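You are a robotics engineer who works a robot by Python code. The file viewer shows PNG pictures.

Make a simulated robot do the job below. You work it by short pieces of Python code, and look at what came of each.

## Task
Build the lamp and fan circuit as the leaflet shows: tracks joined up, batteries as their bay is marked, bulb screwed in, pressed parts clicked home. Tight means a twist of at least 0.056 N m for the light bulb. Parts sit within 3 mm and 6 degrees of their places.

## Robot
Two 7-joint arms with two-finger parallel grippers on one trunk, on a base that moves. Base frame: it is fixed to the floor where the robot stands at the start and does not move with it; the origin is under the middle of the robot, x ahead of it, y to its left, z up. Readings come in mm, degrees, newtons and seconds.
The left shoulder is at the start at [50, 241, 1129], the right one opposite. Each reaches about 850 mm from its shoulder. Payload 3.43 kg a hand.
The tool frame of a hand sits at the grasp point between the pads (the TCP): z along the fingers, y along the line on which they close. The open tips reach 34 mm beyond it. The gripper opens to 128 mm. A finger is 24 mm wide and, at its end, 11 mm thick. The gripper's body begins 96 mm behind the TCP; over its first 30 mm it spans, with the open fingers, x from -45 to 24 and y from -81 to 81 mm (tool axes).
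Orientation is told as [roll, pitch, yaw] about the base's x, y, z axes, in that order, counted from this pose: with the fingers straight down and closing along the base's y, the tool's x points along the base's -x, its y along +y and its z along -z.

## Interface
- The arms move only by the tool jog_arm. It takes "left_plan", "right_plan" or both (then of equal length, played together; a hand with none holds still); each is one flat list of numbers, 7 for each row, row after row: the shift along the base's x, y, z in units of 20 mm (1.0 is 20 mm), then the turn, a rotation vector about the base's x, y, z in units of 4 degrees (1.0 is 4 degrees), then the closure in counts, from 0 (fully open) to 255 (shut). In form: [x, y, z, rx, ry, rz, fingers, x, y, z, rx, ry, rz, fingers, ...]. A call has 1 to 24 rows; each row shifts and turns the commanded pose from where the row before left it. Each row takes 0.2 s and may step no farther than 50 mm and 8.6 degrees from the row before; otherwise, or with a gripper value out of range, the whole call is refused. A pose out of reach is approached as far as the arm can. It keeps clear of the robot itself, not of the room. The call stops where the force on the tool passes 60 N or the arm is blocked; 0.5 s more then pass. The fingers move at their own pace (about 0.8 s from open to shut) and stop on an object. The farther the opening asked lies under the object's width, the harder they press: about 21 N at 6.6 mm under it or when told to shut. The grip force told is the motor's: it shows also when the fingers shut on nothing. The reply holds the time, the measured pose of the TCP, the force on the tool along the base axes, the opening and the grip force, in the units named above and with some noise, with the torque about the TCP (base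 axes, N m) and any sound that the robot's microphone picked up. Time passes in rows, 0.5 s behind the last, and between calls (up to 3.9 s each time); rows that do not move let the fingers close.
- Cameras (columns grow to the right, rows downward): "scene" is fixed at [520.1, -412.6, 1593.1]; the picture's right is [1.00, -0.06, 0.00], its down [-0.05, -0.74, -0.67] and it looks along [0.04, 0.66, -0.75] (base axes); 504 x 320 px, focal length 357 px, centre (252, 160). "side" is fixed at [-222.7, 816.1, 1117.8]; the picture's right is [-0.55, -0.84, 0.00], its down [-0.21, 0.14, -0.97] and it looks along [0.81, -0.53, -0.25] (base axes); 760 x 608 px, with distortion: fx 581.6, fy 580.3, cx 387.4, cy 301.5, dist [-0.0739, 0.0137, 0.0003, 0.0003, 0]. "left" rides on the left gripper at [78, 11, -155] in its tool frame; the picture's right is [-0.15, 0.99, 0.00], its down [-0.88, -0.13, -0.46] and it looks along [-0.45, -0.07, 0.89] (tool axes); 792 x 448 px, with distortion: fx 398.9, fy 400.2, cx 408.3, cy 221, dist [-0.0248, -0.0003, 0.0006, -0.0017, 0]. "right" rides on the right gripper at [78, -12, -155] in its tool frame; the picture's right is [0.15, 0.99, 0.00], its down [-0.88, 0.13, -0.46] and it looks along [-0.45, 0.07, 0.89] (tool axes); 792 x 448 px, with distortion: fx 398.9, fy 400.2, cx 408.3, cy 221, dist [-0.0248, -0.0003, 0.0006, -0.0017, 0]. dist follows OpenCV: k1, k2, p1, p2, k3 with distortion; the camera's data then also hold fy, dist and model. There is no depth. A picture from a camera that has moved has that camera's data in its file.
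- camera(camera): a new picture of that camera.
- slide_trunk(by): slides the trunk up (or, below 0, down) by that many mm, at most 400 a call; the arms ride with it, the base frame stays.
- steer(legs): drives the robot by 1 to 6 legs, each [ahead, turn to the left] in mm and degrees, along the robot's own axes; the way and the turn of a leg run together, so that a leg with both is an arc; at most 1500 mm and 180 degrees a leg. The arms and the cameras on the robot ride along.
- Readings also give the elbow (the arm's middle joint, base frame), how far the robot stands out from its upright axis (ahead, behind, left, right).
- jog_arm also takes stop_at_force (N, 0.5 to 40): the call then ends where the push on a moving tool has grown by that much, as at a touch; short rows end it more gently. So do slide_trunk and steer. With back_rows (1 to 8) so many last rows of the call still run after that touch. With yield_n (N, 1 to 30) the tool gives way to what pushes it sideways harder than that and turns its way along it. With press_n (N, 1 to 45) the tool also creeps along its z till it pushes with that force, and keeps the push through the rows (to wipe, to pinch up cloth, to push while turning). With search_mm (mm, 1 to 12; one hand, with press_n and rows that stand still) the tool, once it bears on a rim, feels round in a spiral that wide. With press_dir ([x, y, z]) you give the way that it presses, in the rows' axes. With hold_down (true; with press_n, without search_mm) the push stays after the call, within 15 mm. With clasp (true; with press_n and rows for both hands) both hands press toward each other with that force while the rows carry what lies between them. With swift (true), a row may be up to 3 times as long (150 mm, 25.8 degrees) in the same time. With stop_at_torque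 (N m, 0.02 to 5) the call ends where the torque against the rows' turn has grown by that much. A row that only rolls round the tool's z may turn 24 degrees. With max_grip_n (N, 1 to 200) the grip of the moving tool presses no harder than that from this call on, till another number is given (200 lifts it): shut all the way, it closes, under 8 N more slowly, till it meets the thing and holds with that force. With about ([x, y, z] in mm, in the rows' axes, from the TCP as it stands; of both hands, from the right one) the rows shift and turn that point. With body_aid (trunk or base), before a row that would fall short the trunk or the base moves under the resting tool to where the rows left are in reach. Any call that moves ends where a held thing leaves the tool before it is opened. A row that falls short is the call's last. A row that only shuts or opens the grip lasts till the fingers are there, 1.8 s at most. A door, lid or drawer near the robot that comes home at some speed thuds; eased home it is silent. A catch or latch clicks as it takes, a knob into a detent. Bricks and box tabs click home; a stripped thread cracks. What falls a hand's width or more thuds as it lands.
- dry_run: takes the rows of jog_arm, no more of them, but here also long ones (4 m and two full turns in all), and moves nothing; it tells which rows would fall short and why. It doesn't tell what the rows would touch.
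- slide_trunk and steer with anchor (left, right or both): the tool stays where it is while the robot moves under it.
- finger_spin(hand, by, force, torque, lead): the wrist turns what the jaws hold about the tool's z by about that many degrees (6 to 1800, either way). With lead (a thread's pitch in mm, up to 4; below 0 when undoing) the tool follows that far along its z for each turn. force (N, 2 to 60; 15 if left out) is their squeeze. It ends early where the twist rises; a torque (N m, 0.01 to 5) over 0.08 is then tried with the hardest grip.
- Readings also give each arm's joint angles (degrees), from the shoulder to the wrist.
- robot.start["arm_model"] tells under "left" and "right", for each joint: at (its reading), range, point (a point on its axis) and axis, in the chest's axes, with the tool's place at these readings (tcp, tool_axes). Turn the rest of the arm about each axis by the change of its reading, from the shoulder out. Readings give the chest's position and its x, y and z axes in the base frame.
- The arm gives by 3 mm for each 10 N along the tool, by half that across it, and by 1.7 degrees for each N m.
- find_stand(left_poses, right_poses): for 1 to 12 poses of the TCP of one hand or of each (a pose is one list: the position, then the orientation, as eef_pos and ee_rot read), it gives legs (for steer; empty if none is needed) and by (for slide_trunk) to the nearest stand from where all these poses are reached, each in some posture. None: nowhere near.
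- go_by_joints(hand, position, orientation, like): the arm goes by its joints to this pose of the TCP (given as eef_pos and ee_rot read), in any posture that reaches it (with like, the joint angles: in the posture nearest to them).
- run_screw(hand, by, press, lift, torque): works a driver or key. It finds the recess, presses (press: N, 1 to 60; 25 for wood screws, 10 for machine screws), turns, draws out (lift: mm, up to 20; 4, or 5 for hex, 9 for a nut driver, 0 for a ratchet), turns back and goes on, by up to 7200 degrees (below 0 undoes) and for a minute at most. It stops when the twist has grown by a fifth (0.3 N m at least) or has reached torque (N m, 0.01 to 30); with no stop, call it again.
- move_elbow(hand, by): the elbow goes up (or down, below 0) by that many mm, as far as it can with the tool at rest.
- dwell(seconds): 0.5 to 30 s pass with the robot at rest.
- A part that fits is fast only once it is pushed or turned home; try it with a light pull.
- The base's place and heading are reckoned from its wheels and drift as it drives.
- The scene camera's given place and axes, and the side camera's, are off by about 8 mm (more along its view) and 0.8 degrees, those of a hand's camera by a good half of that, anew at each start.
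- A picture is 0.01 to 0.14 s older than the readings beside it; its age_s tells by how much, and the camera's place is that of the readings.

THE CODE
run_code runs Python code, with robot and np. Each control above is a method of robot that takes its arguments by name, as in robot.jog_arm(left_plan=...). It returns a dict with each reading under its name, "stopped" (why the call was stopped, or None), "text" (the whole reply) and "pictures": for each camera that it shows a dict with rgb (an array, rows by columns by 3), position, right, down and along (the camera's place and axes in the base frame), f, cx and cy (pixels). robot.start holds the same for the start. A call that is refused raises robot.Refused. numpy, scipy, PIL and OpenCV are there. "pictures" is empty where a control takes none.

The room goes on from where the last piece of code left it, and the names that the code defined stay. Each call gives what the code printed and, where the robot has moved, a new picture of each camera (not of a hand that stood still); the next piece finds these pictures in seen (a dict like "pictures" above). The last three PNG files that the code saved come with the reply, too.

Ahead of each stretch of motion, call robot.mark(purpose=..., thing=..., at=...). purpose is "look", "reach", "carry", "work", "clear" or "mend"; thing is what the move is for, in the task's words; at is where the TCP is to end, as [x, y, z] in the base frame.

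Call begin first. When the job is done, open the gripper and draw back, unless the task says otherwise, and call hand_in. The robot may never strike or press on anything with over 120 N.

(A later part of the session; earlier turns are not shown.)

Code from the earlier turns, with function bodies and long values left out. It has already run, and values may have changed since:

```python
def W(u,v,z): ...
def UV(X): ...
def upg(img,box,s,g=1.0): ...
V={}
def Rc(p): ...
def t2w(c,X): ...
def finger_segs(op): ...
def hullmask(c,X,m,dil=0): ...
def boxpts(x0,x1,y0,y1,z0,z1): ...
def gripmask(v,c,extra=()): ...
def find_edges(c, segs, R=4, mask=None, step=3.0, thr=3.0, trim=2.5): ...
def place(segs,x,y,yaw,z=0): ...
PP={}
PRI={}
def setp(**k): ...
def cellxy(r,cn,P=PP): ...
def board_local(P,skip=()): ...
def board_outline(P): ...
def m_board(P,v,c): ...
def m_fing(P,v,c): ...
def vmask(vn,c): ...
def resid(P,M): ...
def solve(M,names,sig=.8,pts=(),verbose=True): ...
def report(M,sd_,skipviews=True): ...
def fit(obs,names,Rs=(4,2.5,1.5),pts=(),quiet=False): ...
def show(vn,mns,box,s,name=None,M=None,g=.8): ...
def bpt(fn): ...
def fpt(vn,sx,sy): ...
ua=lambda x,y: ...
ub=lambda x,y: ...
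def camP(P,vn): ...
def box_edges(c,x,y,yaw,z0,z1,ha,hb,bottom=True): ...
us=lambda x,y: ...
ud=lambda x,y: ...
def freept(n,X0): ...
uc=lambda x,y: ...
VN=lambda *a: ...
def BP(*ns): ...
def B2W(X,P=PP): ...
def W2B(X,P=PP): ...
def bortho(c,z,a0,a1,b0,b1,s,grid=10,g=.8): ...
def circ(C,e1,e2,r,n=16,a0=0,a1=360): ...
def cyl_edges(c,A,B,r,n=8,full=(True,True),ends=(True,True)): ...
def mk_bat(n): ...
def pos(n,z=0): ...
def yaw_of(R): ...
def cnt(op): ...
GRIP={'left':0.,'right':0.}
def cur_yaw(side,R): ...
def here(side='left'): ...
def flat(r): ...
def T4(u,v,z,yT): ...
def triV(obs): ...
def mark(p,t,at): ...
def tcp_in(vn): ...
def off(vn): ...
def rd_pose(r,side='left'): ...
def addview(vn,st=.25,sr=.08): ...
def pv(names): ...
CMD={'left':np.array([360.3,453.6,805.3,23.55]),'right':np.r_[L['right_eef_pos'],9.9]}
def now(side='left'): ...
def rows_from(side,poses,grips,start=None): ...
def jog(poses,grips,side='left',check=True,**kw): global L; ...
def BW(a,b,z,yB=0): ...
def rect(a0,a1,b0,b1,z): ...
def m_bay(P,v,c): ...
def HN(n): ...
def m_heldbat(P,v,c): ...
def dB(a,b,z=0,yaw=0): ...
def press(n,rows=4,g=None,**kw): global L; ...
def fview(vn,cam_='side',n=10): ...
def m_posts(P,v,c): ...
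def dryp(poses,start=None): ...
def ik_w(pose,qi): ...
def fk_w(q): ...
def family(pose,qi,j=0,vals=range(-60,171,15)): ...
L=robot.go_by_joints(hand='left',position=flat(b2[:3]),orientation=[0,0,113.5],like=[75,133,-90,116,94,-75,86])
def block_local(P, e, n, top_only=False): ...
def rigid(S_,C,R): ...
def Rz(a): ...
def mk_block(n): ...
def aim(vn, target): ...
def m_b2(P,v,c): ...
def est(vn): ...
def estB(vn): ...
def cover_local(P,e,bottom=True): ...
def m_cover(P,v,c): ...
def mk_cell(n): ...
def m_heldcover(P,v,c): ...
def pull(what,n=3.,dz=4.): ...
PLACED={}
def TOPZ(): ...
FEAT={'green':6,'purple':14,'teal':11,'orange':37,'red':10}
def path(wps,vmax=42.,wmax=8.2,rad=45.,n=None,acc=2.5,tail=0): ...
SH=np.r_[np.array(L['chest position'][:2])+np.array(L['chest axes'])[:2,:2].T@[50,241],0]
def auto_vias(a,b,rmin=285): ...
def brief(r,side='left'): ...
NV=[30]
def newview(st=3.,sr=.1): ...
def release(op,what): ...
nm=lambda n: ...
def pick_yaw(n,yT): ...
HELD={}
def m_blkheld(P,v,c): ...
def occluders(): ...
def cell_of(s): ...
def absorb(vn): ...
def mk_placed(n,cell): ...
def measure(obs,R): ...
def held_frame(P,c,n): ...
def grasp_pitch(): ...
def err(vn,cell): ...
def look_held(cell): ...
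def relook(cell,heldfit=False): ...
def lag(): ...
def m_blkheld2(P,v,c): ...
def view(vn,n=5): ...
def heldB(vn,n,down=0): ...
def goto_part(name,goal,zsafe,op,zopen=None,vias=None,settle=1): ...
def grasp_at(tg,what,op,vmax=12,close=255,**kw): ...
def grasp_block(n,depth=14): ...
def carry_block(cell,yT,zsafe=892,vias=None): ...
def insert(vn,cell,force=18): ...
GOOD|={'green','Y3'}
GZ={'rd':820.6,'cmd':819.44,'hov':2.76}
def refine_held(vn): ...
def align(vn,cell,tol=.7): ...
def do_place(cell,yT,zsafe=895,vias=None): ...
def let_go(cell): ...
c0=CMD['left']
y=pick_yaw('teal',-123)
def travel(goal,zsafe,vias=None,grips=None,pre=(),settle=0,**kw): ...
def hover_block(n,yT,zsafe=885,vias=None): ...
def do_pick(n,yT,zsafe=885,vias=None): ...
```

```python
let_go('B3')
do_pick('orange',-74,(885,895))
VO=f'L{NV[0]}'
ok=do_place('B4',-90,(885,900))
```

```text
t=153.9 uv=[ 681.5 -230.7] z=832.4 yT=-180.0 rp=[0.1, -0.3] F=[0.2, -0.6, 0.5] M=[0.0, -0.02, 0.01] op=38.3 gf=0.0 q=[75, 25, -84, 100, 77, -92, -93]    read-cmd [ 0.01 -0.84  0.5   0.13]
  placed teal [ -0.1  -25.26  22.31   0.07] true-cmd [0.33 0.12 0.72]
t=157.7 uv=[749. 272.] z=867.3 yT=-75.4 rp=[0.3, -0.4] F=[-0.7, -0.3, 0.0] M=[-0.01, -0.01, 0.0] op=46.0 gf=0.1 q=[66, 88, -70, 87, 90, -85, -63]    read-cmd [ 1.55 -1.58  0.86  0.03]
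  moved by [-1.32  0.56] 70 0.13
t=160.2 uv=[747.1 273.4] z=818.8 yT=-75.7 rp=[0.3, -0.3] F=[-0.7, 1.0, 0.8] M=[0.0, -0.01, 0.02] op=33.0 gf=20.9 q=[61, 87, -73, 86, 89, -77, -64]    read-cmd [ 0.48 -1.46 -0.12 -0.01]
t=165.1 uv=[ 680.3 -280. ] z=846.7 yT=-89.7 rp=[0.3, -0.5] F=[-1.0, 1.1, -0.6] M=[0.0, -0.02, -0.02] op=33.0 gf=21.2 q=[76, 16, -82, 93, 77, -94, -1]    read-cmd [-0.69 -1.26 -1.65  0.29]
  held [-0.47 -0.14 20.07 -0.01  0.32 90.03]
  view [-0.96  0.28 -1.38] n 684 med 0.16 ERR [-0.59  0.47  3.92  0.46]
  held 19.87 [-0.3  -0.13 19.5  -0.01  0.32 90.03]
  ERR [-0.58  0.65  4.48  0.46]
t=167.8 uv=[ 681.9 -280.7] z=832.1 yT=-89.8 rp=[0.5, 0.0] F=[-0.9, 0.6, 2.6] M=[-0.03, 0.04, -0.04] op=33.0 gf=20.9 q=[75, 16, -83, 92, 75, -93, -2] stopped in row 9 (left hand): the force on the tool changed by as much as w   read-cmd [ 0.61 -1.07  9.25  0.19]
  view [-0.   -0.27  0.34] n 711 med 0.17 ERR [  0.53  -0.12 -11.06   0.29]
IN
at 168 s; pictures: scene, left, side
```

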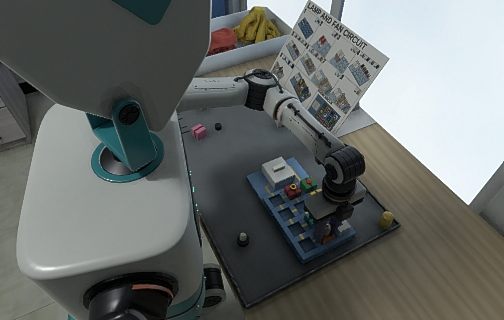

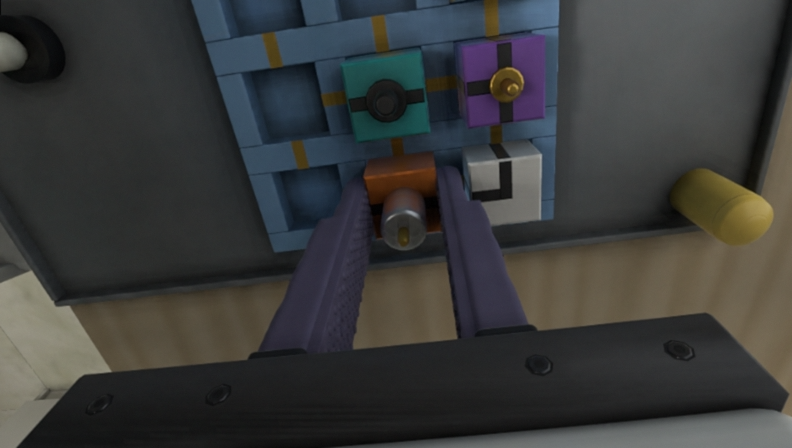

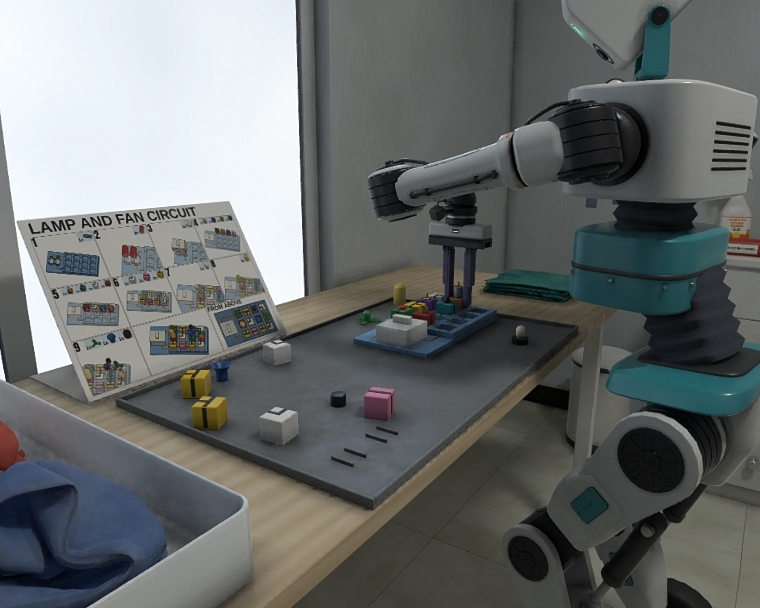

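```python
let_go('B4')
do_pick('W2',-103,(905,880))
ok=do_place('B2',0,(880,900))
```

```text
t=168.9 uv=[ 682.7 -279.4] z=828.2 yT=-89.8 rp=[0.5, 0.0] F=[0.8, -0.4, -0.8] M=[-0.01, 0.01, -0.01] op=38.3 gf=0.1 q=[75, 16, -83, 92, 75, -93, -2]    read-cmd [ 0.81  0.43 -2.9   0.19]
  placed orange [  0.1  -74.87  21.99   0.03] true-cmd [-1.22  0.48 -0.74]
t=172.6 uv=[810.6 146. ] z=847.1 yT=-102.7 rp=[0.1, -0.1] F=[-0.4, 0.7, -0.4] M=[-0.01, -0.05, 0.0] op=45.8 gf=0.1 q=[70, 69, -72, 84, 83, -88, -75]    read-cmd [ 0.64 -2.95 -0.34  0.17]
  moved by [-0.12  1.94] 95 0.15
t=174.6 uv=[811.2 149.8] z=819.2 yT=-103.2 rp=[0.2, -0.1] F=[0.8, -0.3, 0.3] M=[0.01, 0.02, 0.0] op=33.2 gf=20.6 q=[67, 68, -73, 83, 82, -84, -76]    read-cmd [-0.21 -1.18 -0.44  0.23]
t=179.3 uv=[ 678.6 -181.5] z=848.2 yT=-0.2 rp=[0.4, -0.1] F=[0.3, -0.4, -0.4] M=[-0.01, -0.04, -0.03] op=33.2 gf=20.6 q=[74, 33, -79, 108, 78, -96, 86]    read-cmd [-1.11 -2.38 -0.11  0.04]
  held [-0.69  0.02 19.82 -0.01  0.25  0.04]
  view [ 0.12 -0.39  0.99] n 668 med 0.17 ERR [-0.23 -0.01  6.48 -0.44]
  held 20.87 [-0.78  0.01 20.03 -0.01  0.27  0.03]
  ERR [-0.15 -0.01  6.27 -0.45]
t=182.0 uv=[ 680.2 -181.4] z=831.2 yT=-0.1 rp=[0.2, -0.5] F=[2.3, -0.2, 0.9] M=[0.05, -0.05, 0.05] op=33.2 gf=21.4 q=[72, 34, -80, 108, 75, -95, 86] stopped in row 10 (left hand): the force on the tool changed by as much as    read-cmd [ 0.22 -1.71 11.39  0.14]
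  view [-0.66 -0.89  0.98] n 995 med 0.22 ERR [ -0.56  -0.36 -11.84  -0.24]
IN
at 182 s; pictures: scene, left, side
```

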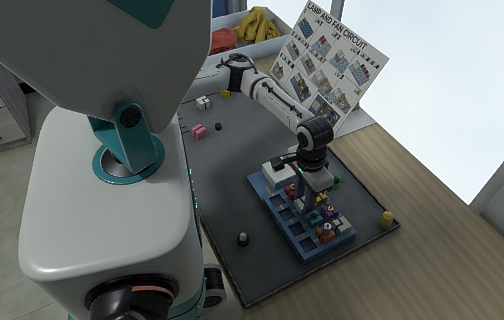

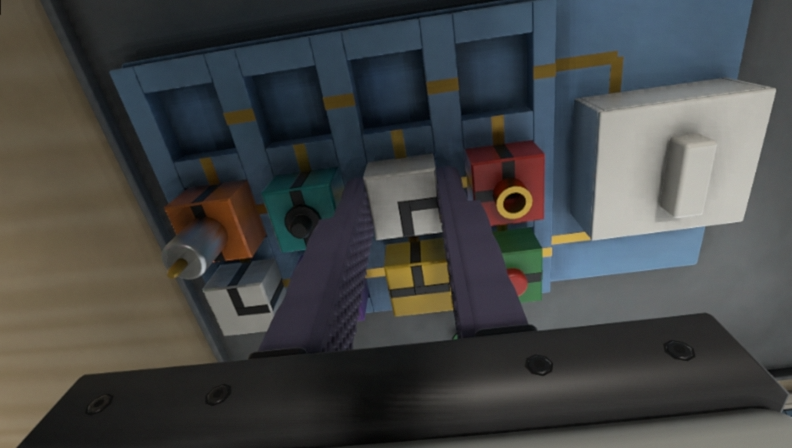

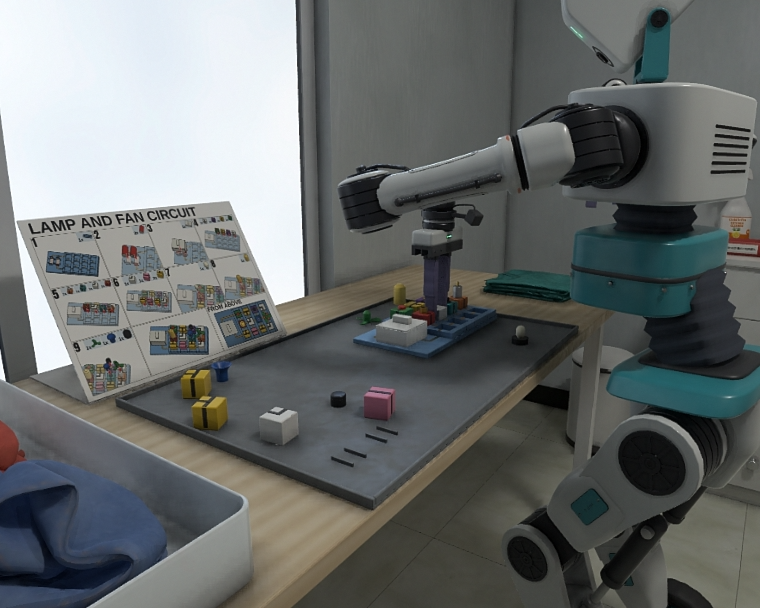

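```python
let_go('B2')
do_pick('Y2',26,(888,880))
ok=do_place('C1',0,(880,895))
```

```text
t=182.9 uv=[ 678.8 -181.1] z=829.5 yT=-0.1 rp=[0.4, -0.1] F=[-0.2, 0.0, -0.4] M=[-0.05, 0.03, 0.0] op=38.8 gf=0.0 q=[72, 34, -80, 108, 75, -95, 85]    read-cmd [-1.18 -1.91 -0.7   0.14]
  placed W2 [ 0.1  24.68 22.28 -0.36] true-cmd [-0.12 -0.08  0.14]
t=186.9 uv=[714.  377.1] z=848.5 yT=26.4 rp=[0.1, 0.0] F=[-0.1, 0.9, -0.8] M=[-0.02, 0.0, 0.01] op=46.0 gf=0.1 q=[60, 94, -71, 75, 95, -80, 20]    read-cmd [-0.82  0.21  1.06 -0.03]
  moved by [ 0.64 -0.99] 108 0.09
t=189.2 uv=[714.7 374.2] z=818.7 yT=26.7 rp=[0.3, -0.4] F=[0.6, -0.3, 2.8] M=[0.05, -0.03, 0.0] op=33.0 gf=20.6 q=[58, 93, -74, 75, 96, -75, 21]    read-cmd [ 0.11 -1.41 -0.1   0.21]
t=193.7 uv=[ 629.9 -130.7] z=847.2 yT=-0.1 rp=[0.2, -0.1] F=[0.0, -0.5, -1.3] M=[-0.05, 0.01, 0.02] op=33.1 gf=20.7 q=[71, 44, -78, 124, 78, -97, 91]    read-cmd [ 0.44 -0.82 -1.14  0.12]
  held [-1.39 -0.02 19.71 -0.    0.6  -0.07]
  view [ 1.32 -0.74 -1.17] n 389 med 0.23 ERR [ 0.28 -0.97  4.47 -0.22]
  held 19.89 [-1.19  0.   19.29 -0.01  0.56 -0.06]
  ERR [ 0.11 -0.95  4.89 -0.22]
t=194.4 uv=[ 629.6 -130.1] z=845.3 yT=-0.1 rp=[0.2, -0.1] F=[-0.1, 0.0, -0.2] M=[0.01, -0.01, -0.01] op=33.1 gf=21.1 q=[70, 44, -78, 124, 77, -96, 91]    read-cmd [ 0.25 -0.96 -0.65  0.12]
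  view [ 0.71 -0.27 -0.4 ] n 389 med 0.27 ERR [-0.34  0.33  3.27 -0.21]
t=196.9 uv=[ 630.8 -129.6] z=830.6 yT=-0.2 rp=[-0.2, -0.4] F=[0.7, -2.3, 1.6] M=[-0.06, -0.06, 0.03] op=33.1 gf=20.5 q=[69, 44, -79, 124, 75, -95, 90] stopped in row 9 (left hand): the force on the tool changed by as much as w   read-cmd [ 0.93  0.13 10.15  0.02]
  view [-0.05  0.14  1.36] n 500 med 0.22 ERR [ -0.33   0.54 -11.31  -0.4 ]
IN
at 197 s; pictures: scene, left, side
```

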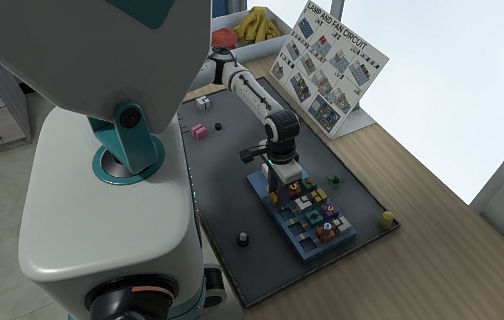

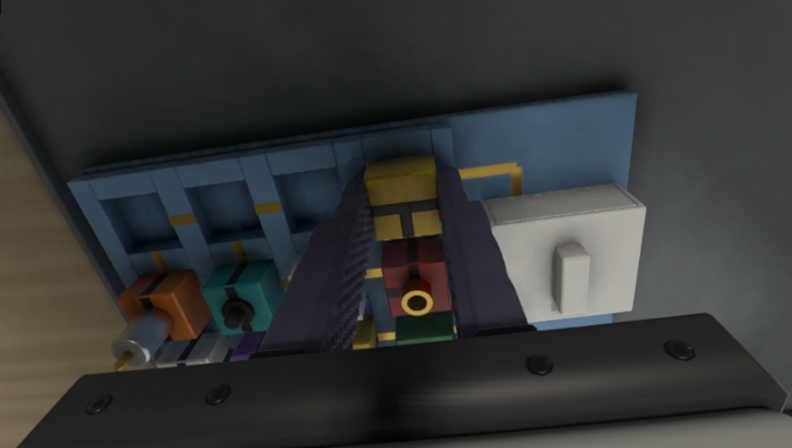

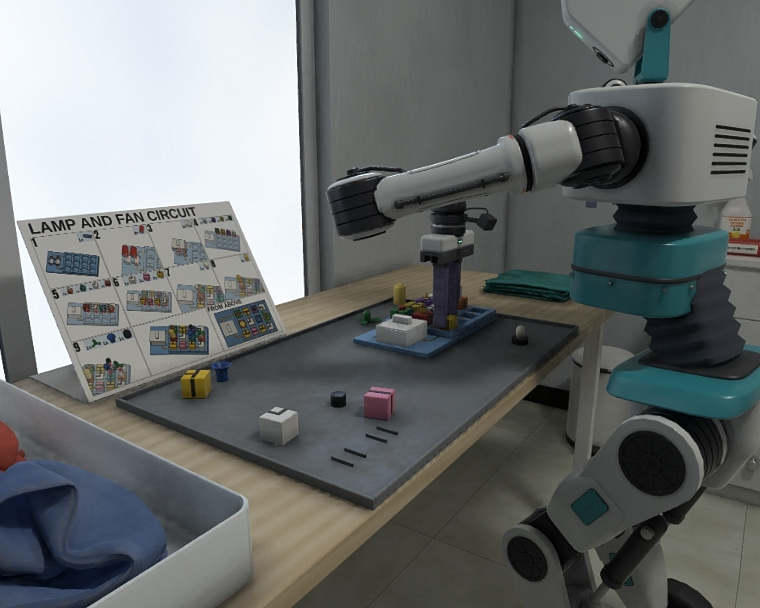

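```python
let_go('C1')
do_pick('Y1',35,(888,880))
VY1=[f'L{NV[0]}']
ok=do_place('C3',0,(880,898))
```

```text
t=197.6 uv=[ 630.1 -128.3] z=829.9 yT=-0.1 rp=[0.1, 0.0] F=[0.4, 0.1, 0.5] M=[0.02, 0.02, 0.02] op=39.1 gf=0.1 q=[68, 44, -79, 123, 75, -95, 90]    read-cmd [-0.17  1.03  0.3   0.12]
  placed Y2 [-50.05  75.36  22.12  -0.28] true-cmd [-2.15  1.55  0.11]
t=201.3 uv=[810.1 319.5] z=847.5 yT=34.9 rp=[0.5, 0.0] F=[0.6, 0.2, -0.4] M=[-0.01, 0.01, 0.02] op=45.9 gf=0.1 q=[68, 74, -68, 60, 84, -88, 33]    read-cmd [-1.21 -1.76  0.06  0.33]
  moved by [1.2  1.18] 107 0.16
t=203.1 uv=[812.7 319.9] z=819.3 yT=34.9 rp=[0.5, 0.0] F=[-0.2, 0.0, 0.2] M=[-0.04, -0.01, -0.03] op=33.2 gf=20.7 q=[65, 73, -69, 58, 85, -84, 32]    read-cmd [-0.23 -1.56 -0.1   0.44]
t=208.0 uv=[ 631.4 -228.9] z=850.3 yT=-0.0 rp=[0.4, -0.2] F=[0.4, -0.2, -0.6] M=[0.0, 0.04, -0.01] op=33.2 gf=21.1 q=[77, 25, -83, 110, 79, -96, 98]    read-cmd [-0.4   0.78  1.86  0.45]
  held [ 0.2   0.01 19.88 -0.03  0.22  0.13]
  view [-2.14  0.78  1.79] n 491 med 0.25 ERR [-1.82  1.9   7.36 -0.04]
  held 21.15 [ 0.07 -0.   20.17 -0.03  0.24  0.12]
  ERR [-1.71  1.9   7.07 -0.05]
t=208.8 uv=[ 630.8 -230.3] z=845.8 yT=0.0 rp=[0.4, -0.1] F=[0.1, 0.2, -0.4] M=[-0.04, -0.01, -0.01] op=33.2 gf=21.6 q=[76, 25, -83, 110, 79, -95, 98]    read-cmd [-1.9  -0.03  0.86  0.45]
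  view [-0.2   1.78 -0.84] n 423 med 0.33 ERR [1.45 1.03 0.94 0.1 ]
t=209.4 uv=[ 631.2 -231.2] z=845.7 yT=-0.0 rp=[0.4, -0.2] F=[0.1, -0.3, -0.7] M=[-0.01, -0.01, 0.0] op=33.2 gf=21.1 q=[76, 24, -83, 110, 78, -95, 98]    read-cmd [-0.5   0.26  0.76  0.45]
  view [-0.01  1.56 -1.42] n 415 med 0.34 ERR [0.68 0.08 0.36 0.13]
t=211.1 uv=[ 632. -232.] z=841.4 yT=0.1 rp=[0.4, -0.3] F=[-0.3, 1.7, 2.3] M=[0.02, -0.04, 0.01] op=33.2 gf=21.9 q=[76, 24, -84, 110, 78, -95, 98] stopped in row 6 (left hand): the force on the tool changed by as much as w   read-cmd [ 0.8   0.03 18.96  0.55]
  view [-0.97  0.28  1.49] n 493 med 0.32 ERR [-0.87 -0.96 -1.27 -0.03]
NOT IN
at 211 s; pictures: scene, left, side
```

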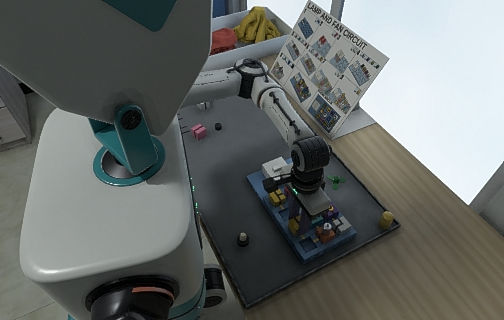

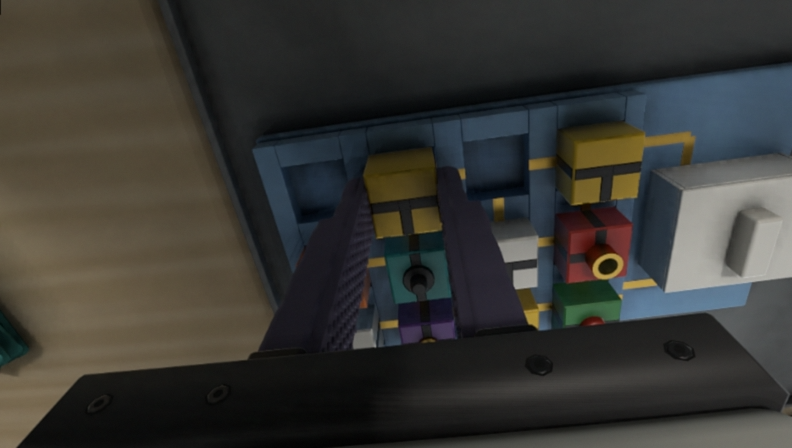

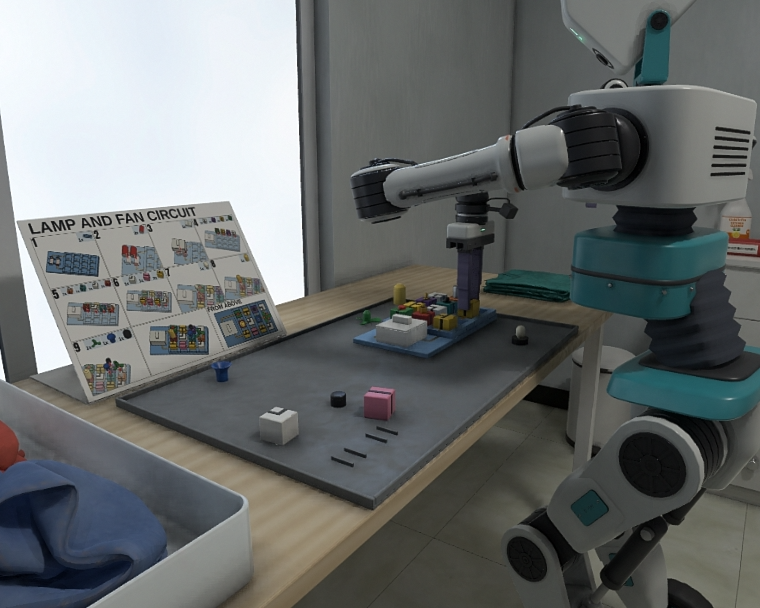

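```python
vn=f'L{NV[0]}'
M=measure([(vn,'board')]+[(vn,'p_'+k) for k in GOOD],1.5)
show(vn,['blk_held','board']+['p_'+k for k in('Y2','red','teal','W2')],(240,70,680,300),3.5,'a.png',M,g=.55)
upg(V[vn]['rgb'],(350,125,460,200),12,.5).save('b.png')
```

```text
at 211 s; pictures: a.png, b.png
```

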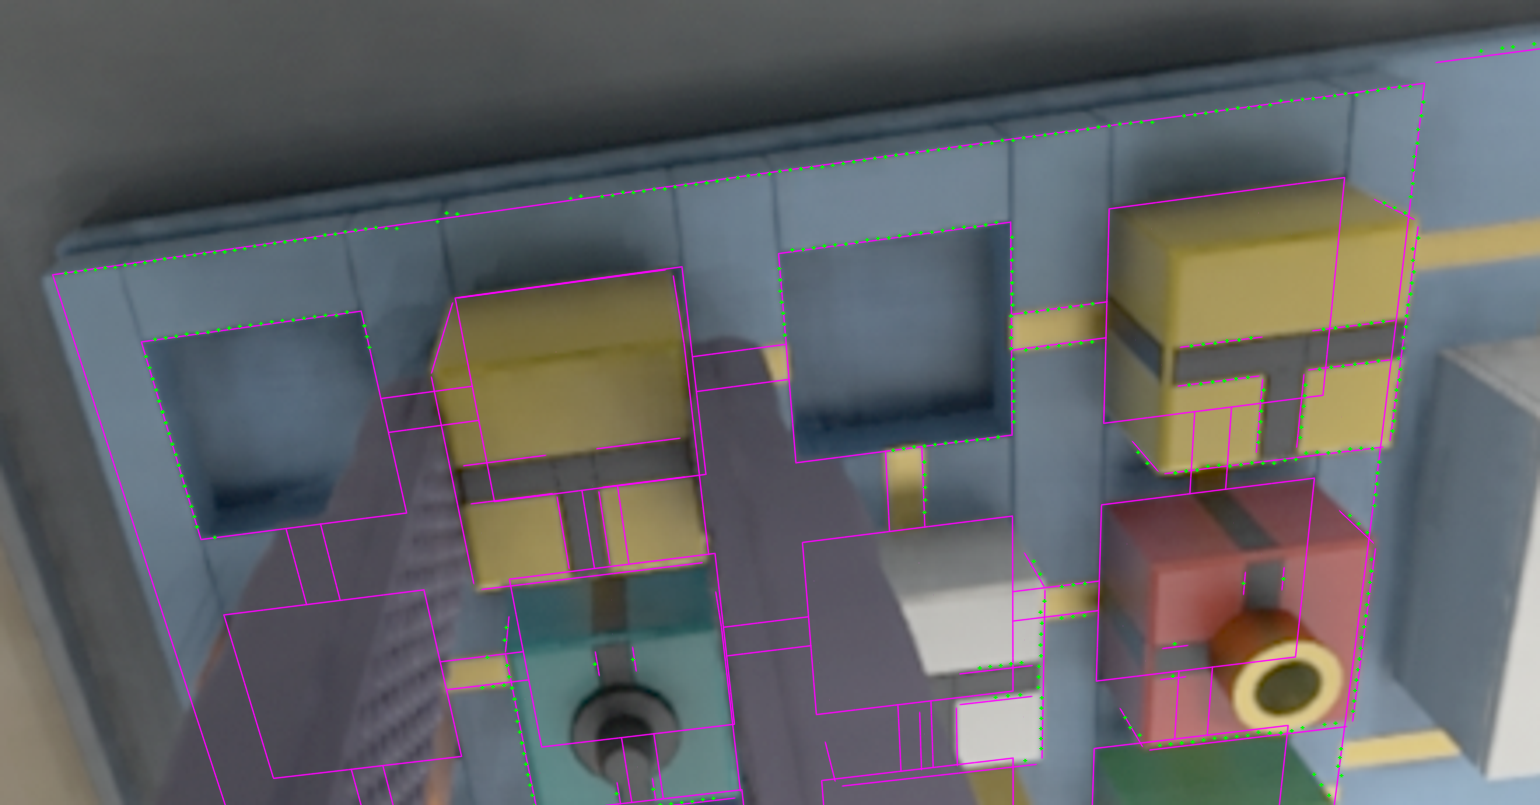

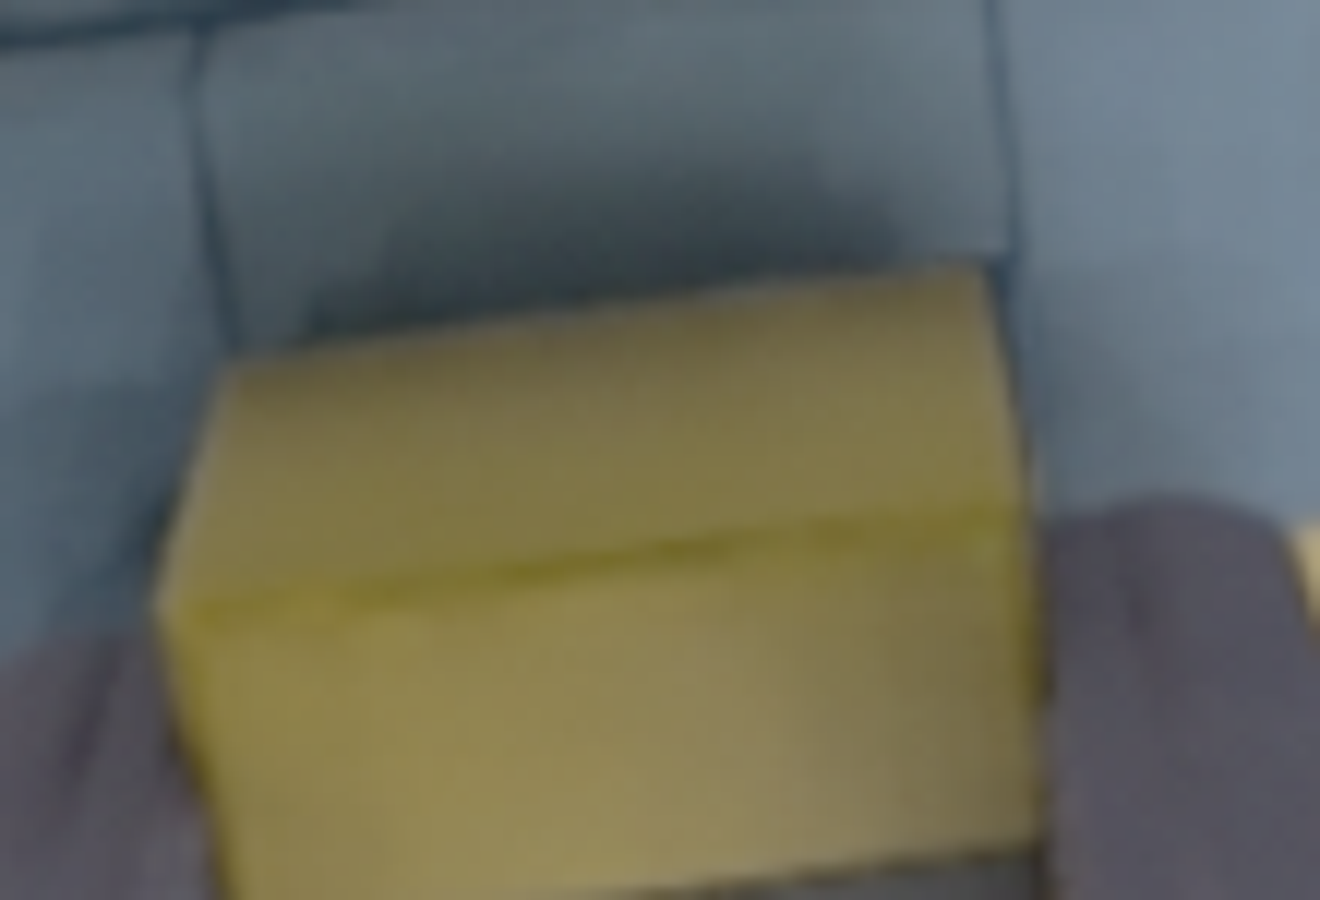

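```python
def fit_view(vn,obs):
    best=None
    for dz in(0,2,-2):
      for dx in(0,1.5,-1.5):
        for k in VN(vn): PP[k]=0.
        PP[vn+'tz']=dz; PP[vn+'tx'],PP[vn+'ty']=(V[vn]['tp'][1]@[dx,0,0])[:2]
        M=fit(obs,VN(vn),Rs=(4,2,1.3),quiet=True); rs=np.concatenate(resid(PP,M)); s=np.exp(-(rs/.35)**2).sum()
        if best is None or s>best[0]: best=(s,{k:PP[k] for k in VN(vn)},rs)
    PP.update(best[1]); return best[2]
def relook(cell,heldfit=False):
    vn=newview(); c=camP(PP,vn); C,R=held_frame(PP,c,'hk'); n=HELD['n']
    V[vn]['occ']=occluders()+[boxpts(-18,18,-18,18,-33,0)@R.T+C,boxpts(-11,11,-11,11,0,FEAT.get(n,0))@R.T+C]
    rs=fit_view(vn,[(vn,'board')]+[(vn,'p_'+k) for k in PLACED.values() if k in GOOD])
    print('  view',np.round([PP[k] for k in VN(vn)[:3]],2),'n',len(rs),'med',np.median(abs(rs)).round(2),'ERR',err(vn,cell)); return vn
c1=CMD['left']+dB(0.9,1.1,1.,-.2)
mark('mend','yellow T block (ease over and push in)',here()-[0,0,10,0])
jog([c1,c1]+[c1+[0,0,-z,0] for z in np.arange(2,24,3)],255,stop_at_force=18,check=False)
if L['stopped']: CMD['left'][2]=here()[2]-1
vn=relook('C3')
```

```text
t=213.7 uv=[ 632.4 -231.1] z=831.8 yT=-0.3 rp=[0.3, -0.3] F=[0.7, 0.0, 0.9] M=[-0.03, -0.09, 0.03] op=33.2 gf=20.7 q=[75, 25, -84, 110, 76, -94, 97] stopped in row 10 (left hand): the force on the tool changed by as much as    read-cmd [ 0.41 -0.33 13.4   0.35]
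  view [-1.34 -0.34  0.43] n 516 med 0.34 ERR [ -0.48  -0.32 -11.93  -0.51]
at 214 s; pictures: scene, left, side
```

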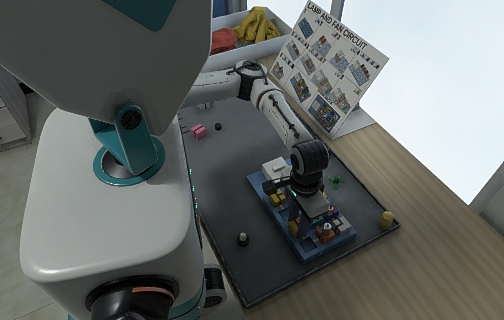

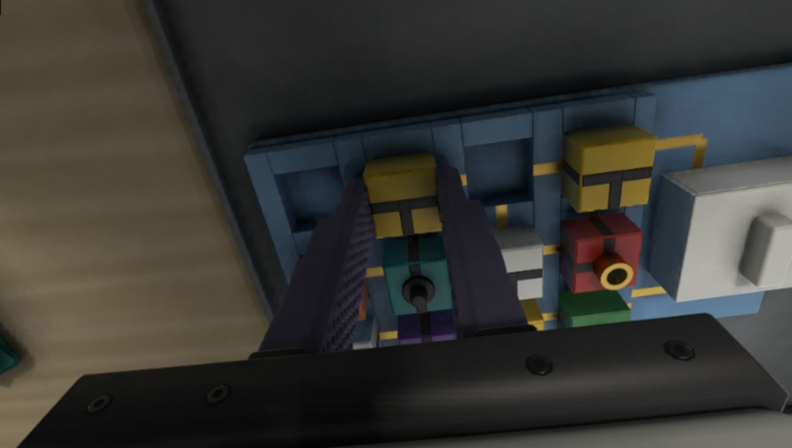

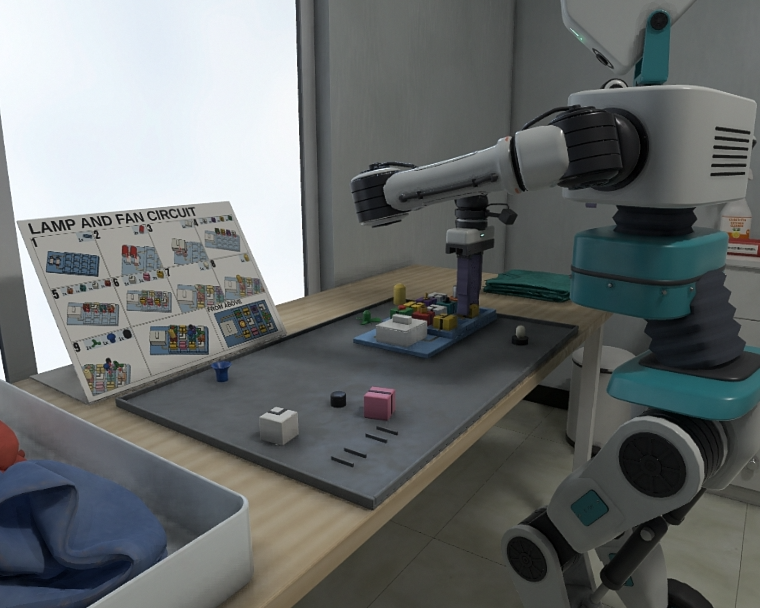

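```python
_newview=newview
def newview(st=3.,sr=.12):
    vn=_newview(st,sr)
    if st>1: PRI[vn+'rz']=(0,.5)
    return vn
PRI[vn+'rz']=(0,.5); rs=fit_view(vn,[(vn,'board')]+[(vn,'p_'+k) for k in GOOD]); pv(VN(vn)); print(np.median(abs(rs)))
let_go('C3')
do_pick('W1',-83,(890,880))
ok=do_place('C4',0,(880,900))
```

```text
L102tx=-1.43 L102ty=-0.27 L102tz=0.46 L102rx=0.05 L102ry=-0.11 L102rz=-0.40
0.354895049303283
t=214.5 uv=[ 630.3 -231.7] z=831.3 yT=-0.3 rp=[0.3, -0.3] F=[0.0, 0.0, -0.7] M=[0.02, 0.0, 0.03] op=38.9 gf=0.0 q=[75, 25, -84, 110, 76, -94, 97]    read-cmd [-1.19 -1.73  0.5   0.35]
  placed Y1 [-49.6  -25.05  22.87  -0.07] true-cmd [-0.13  0.9   0.21]
t=218.7 uv=[609.7 353.6] z=848.1 yT=-82.7 rp=[0.2, -0.3] F=[0.6, 0.5, 0.9] M=[0.0, 0.03, -0.03] op=46.0 gf=0.0 q=[73, 114, -88, 100, 95, -75, -84]    read-cmd [-2.39 -0.24  0.66  0.25]
  moved by [ 2.09 -2.08] 96 0.13
t=220.6 uv=[611.  348.6] z=816.1 yT=-83.2 rp=[0.1, -0.2] F=[-0.1, -0.1, -0.6] M=[0.02, 0.01, 0.02] op=32.9 gf=21.3 q=[71, 112, -92, 100, 94, -69, -83]    read-cmd [-1.37 -1.98 -2.94  0.1 ]
t=225.5 uv=[ 630.9 -280. ] z=846.7 yT=0.1 rp=[0.3, -0.1] F=[0.1, 0.2, 0.2] M=[0.01, -0.02, 0.0] op=32.9 gf=21.2 q=[77, 16, -83, 102, 78, -96, 98]    read-cmd [-2.27 -1.35 -0.26  0.21]
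  held [ 2.27 -0.01 18.22 -0.01  0.47 -0.01]
  view [-3.26 -0.45  0.43] n 544 med 0.31 ERR [-3.55  1.2   6.18 -0.14]
  held 19.59 [ 2.18 -0.02 18.45 -0.    0.48 -0.02]
  ERR [-3.46  1.19  5.95 -0.16]
t=226.3 uv=[ 634.2 -281.5] z=843.7 yT=0.1 rp=[0.3, -0.2] F=[0.2, 0.1, -0.1] M=[0.01, -0.04, 0.02] op=32.9 gf=20.8 q=[77, 16, -84, 101, 78, -95, 98]    read-cmd [-1.04 -1.63  0.19  0.21]
  view [ 1.8   1.88 -0.22] n 422 med 0.18 ERR [ 4.55  0.65  1.84 -0.2 ]
t=227.0 uv=[ 631.4 -281.1] z=844.9 yT=0.1 rp=[0.3, -0.2] F=[-0.8, -0.7, 0.8] M=[-0.02, 0.05, 0.03] op=32.9 gf=20.6 q=[77, 15, -84, 101, 78, -96, 98]    read-cmd [-1.19 -0.77  1.39  0.21]
  view [-2.72 -0.37  0.17] n 533 med 0.31 ERR [-3.43 -0.15  2.23 -0.26]
t=229.5 uv=[ 633.9 -282.1] z=827.7 yT=0.1 rp=[0.3, -0.2] F=[0.5, -0.3, 2.3] M=[0.0, -0.03, -0.01] op=32.9 gf=20.6 q=[75, 15, -84, 100, 76, -94, 97] stopped in row 9 (left hand): the force on the tool changed by as much as w   read-cmd [-0.04 -1.52  9.69  0.21]
  view [-1.42 -0.27  2.21] n 557 med 0.29 ERR [ -0.5   -0.53 -12.54  -0.11]
IN
at 229 s; pictures: scene, left, side
```

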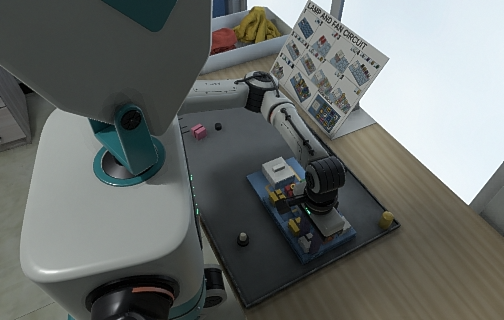

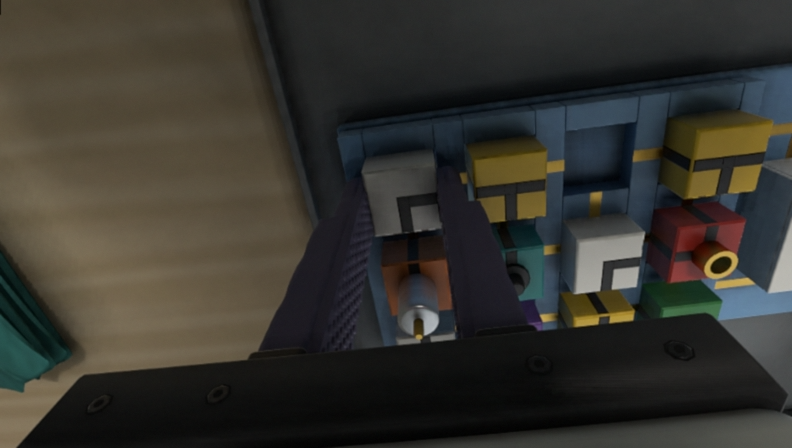

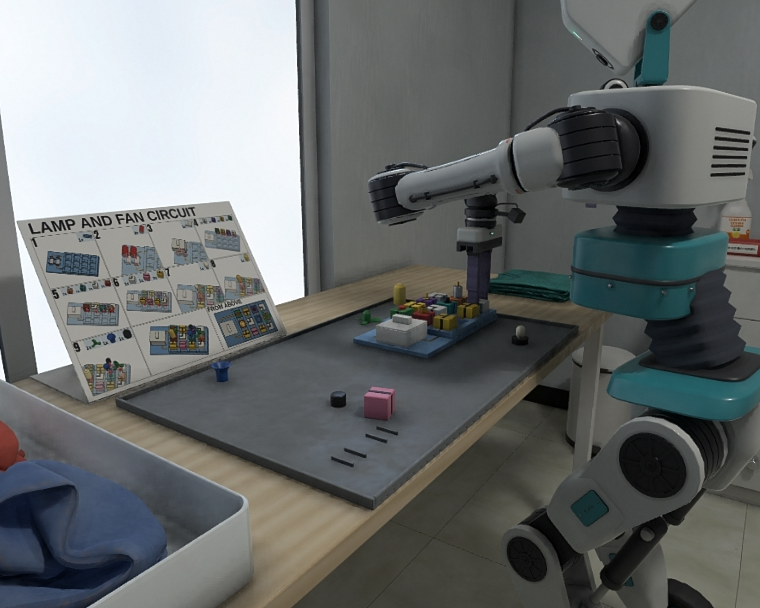

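```python
from PIL import Image
a=robot.camera(camera='side')['pictures']['side']['rgb']; b=robot.camera(camera='scene')['pictures']['scene']['rgb']; c=robot.camera(camera='left')['pictures']['left']['rgb']
Image.fromarray(a).resize((1520,1216),Image.LANCZOS).save('a.png'); Image.fromarray(b).resize((1512,960),Image.LANCZOS).save('b.png'); Image.fromarray(c).resize((1584,896),Image.LANCZOS).save('c.png')
print(list(V.keys()))
```

```text
['L1', 'R1', 'SC', 'SD', 'L0', 'L2', 'L3', 'L4', 'L5', 'L6', 'L7', 'S7', 'L8', 'L9', 'S10', 'L10', 'L11', 'L12', 'L13', 'S13', 'L14', 'L15', 'L16', 'L17', 'S17', 'L18', 'L19', 'L20', 'S20', 'L31', 'L32', 'L33', 'S21', 'L34', 'L35', 'L36', 'L37', 'L38', 'L39', 'L40', 'L41', 'L42', 'L43', 'L44', 'L45', 'tmp', 'L46', 'L47', 'L48', 'L49', 'L50', 'L51', 'L52', 'L53', 'L54', 'L55', 'L56', 'L57', 'L58', 'L59', 'L60', 'L61', 'L62', 'L63', 'L64', 'L65', 'L66', 'L67', 'L68', 'L69', 'L70', 'L71', 'L72', 'L73', 'L74', 'L75', 'L76', 'L77', 'L78', 'L79', 'L80', 'L81', 'L82', 'L83', 'L84', 'L85', 'L86', 'L87', 'L88', 'L89', 'L90', 'L91', 'L92', 'L93', 'L94', 'L95', 'L96', 'L97', 'L98', 'L99', 'L100', 'L101', 'L102', 'L103', 'L104', 'L105', 'L106', 'L107', 'L108', 'L109', 'L110']
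at 229 s; pictures: a.png, b.png, c.png
```

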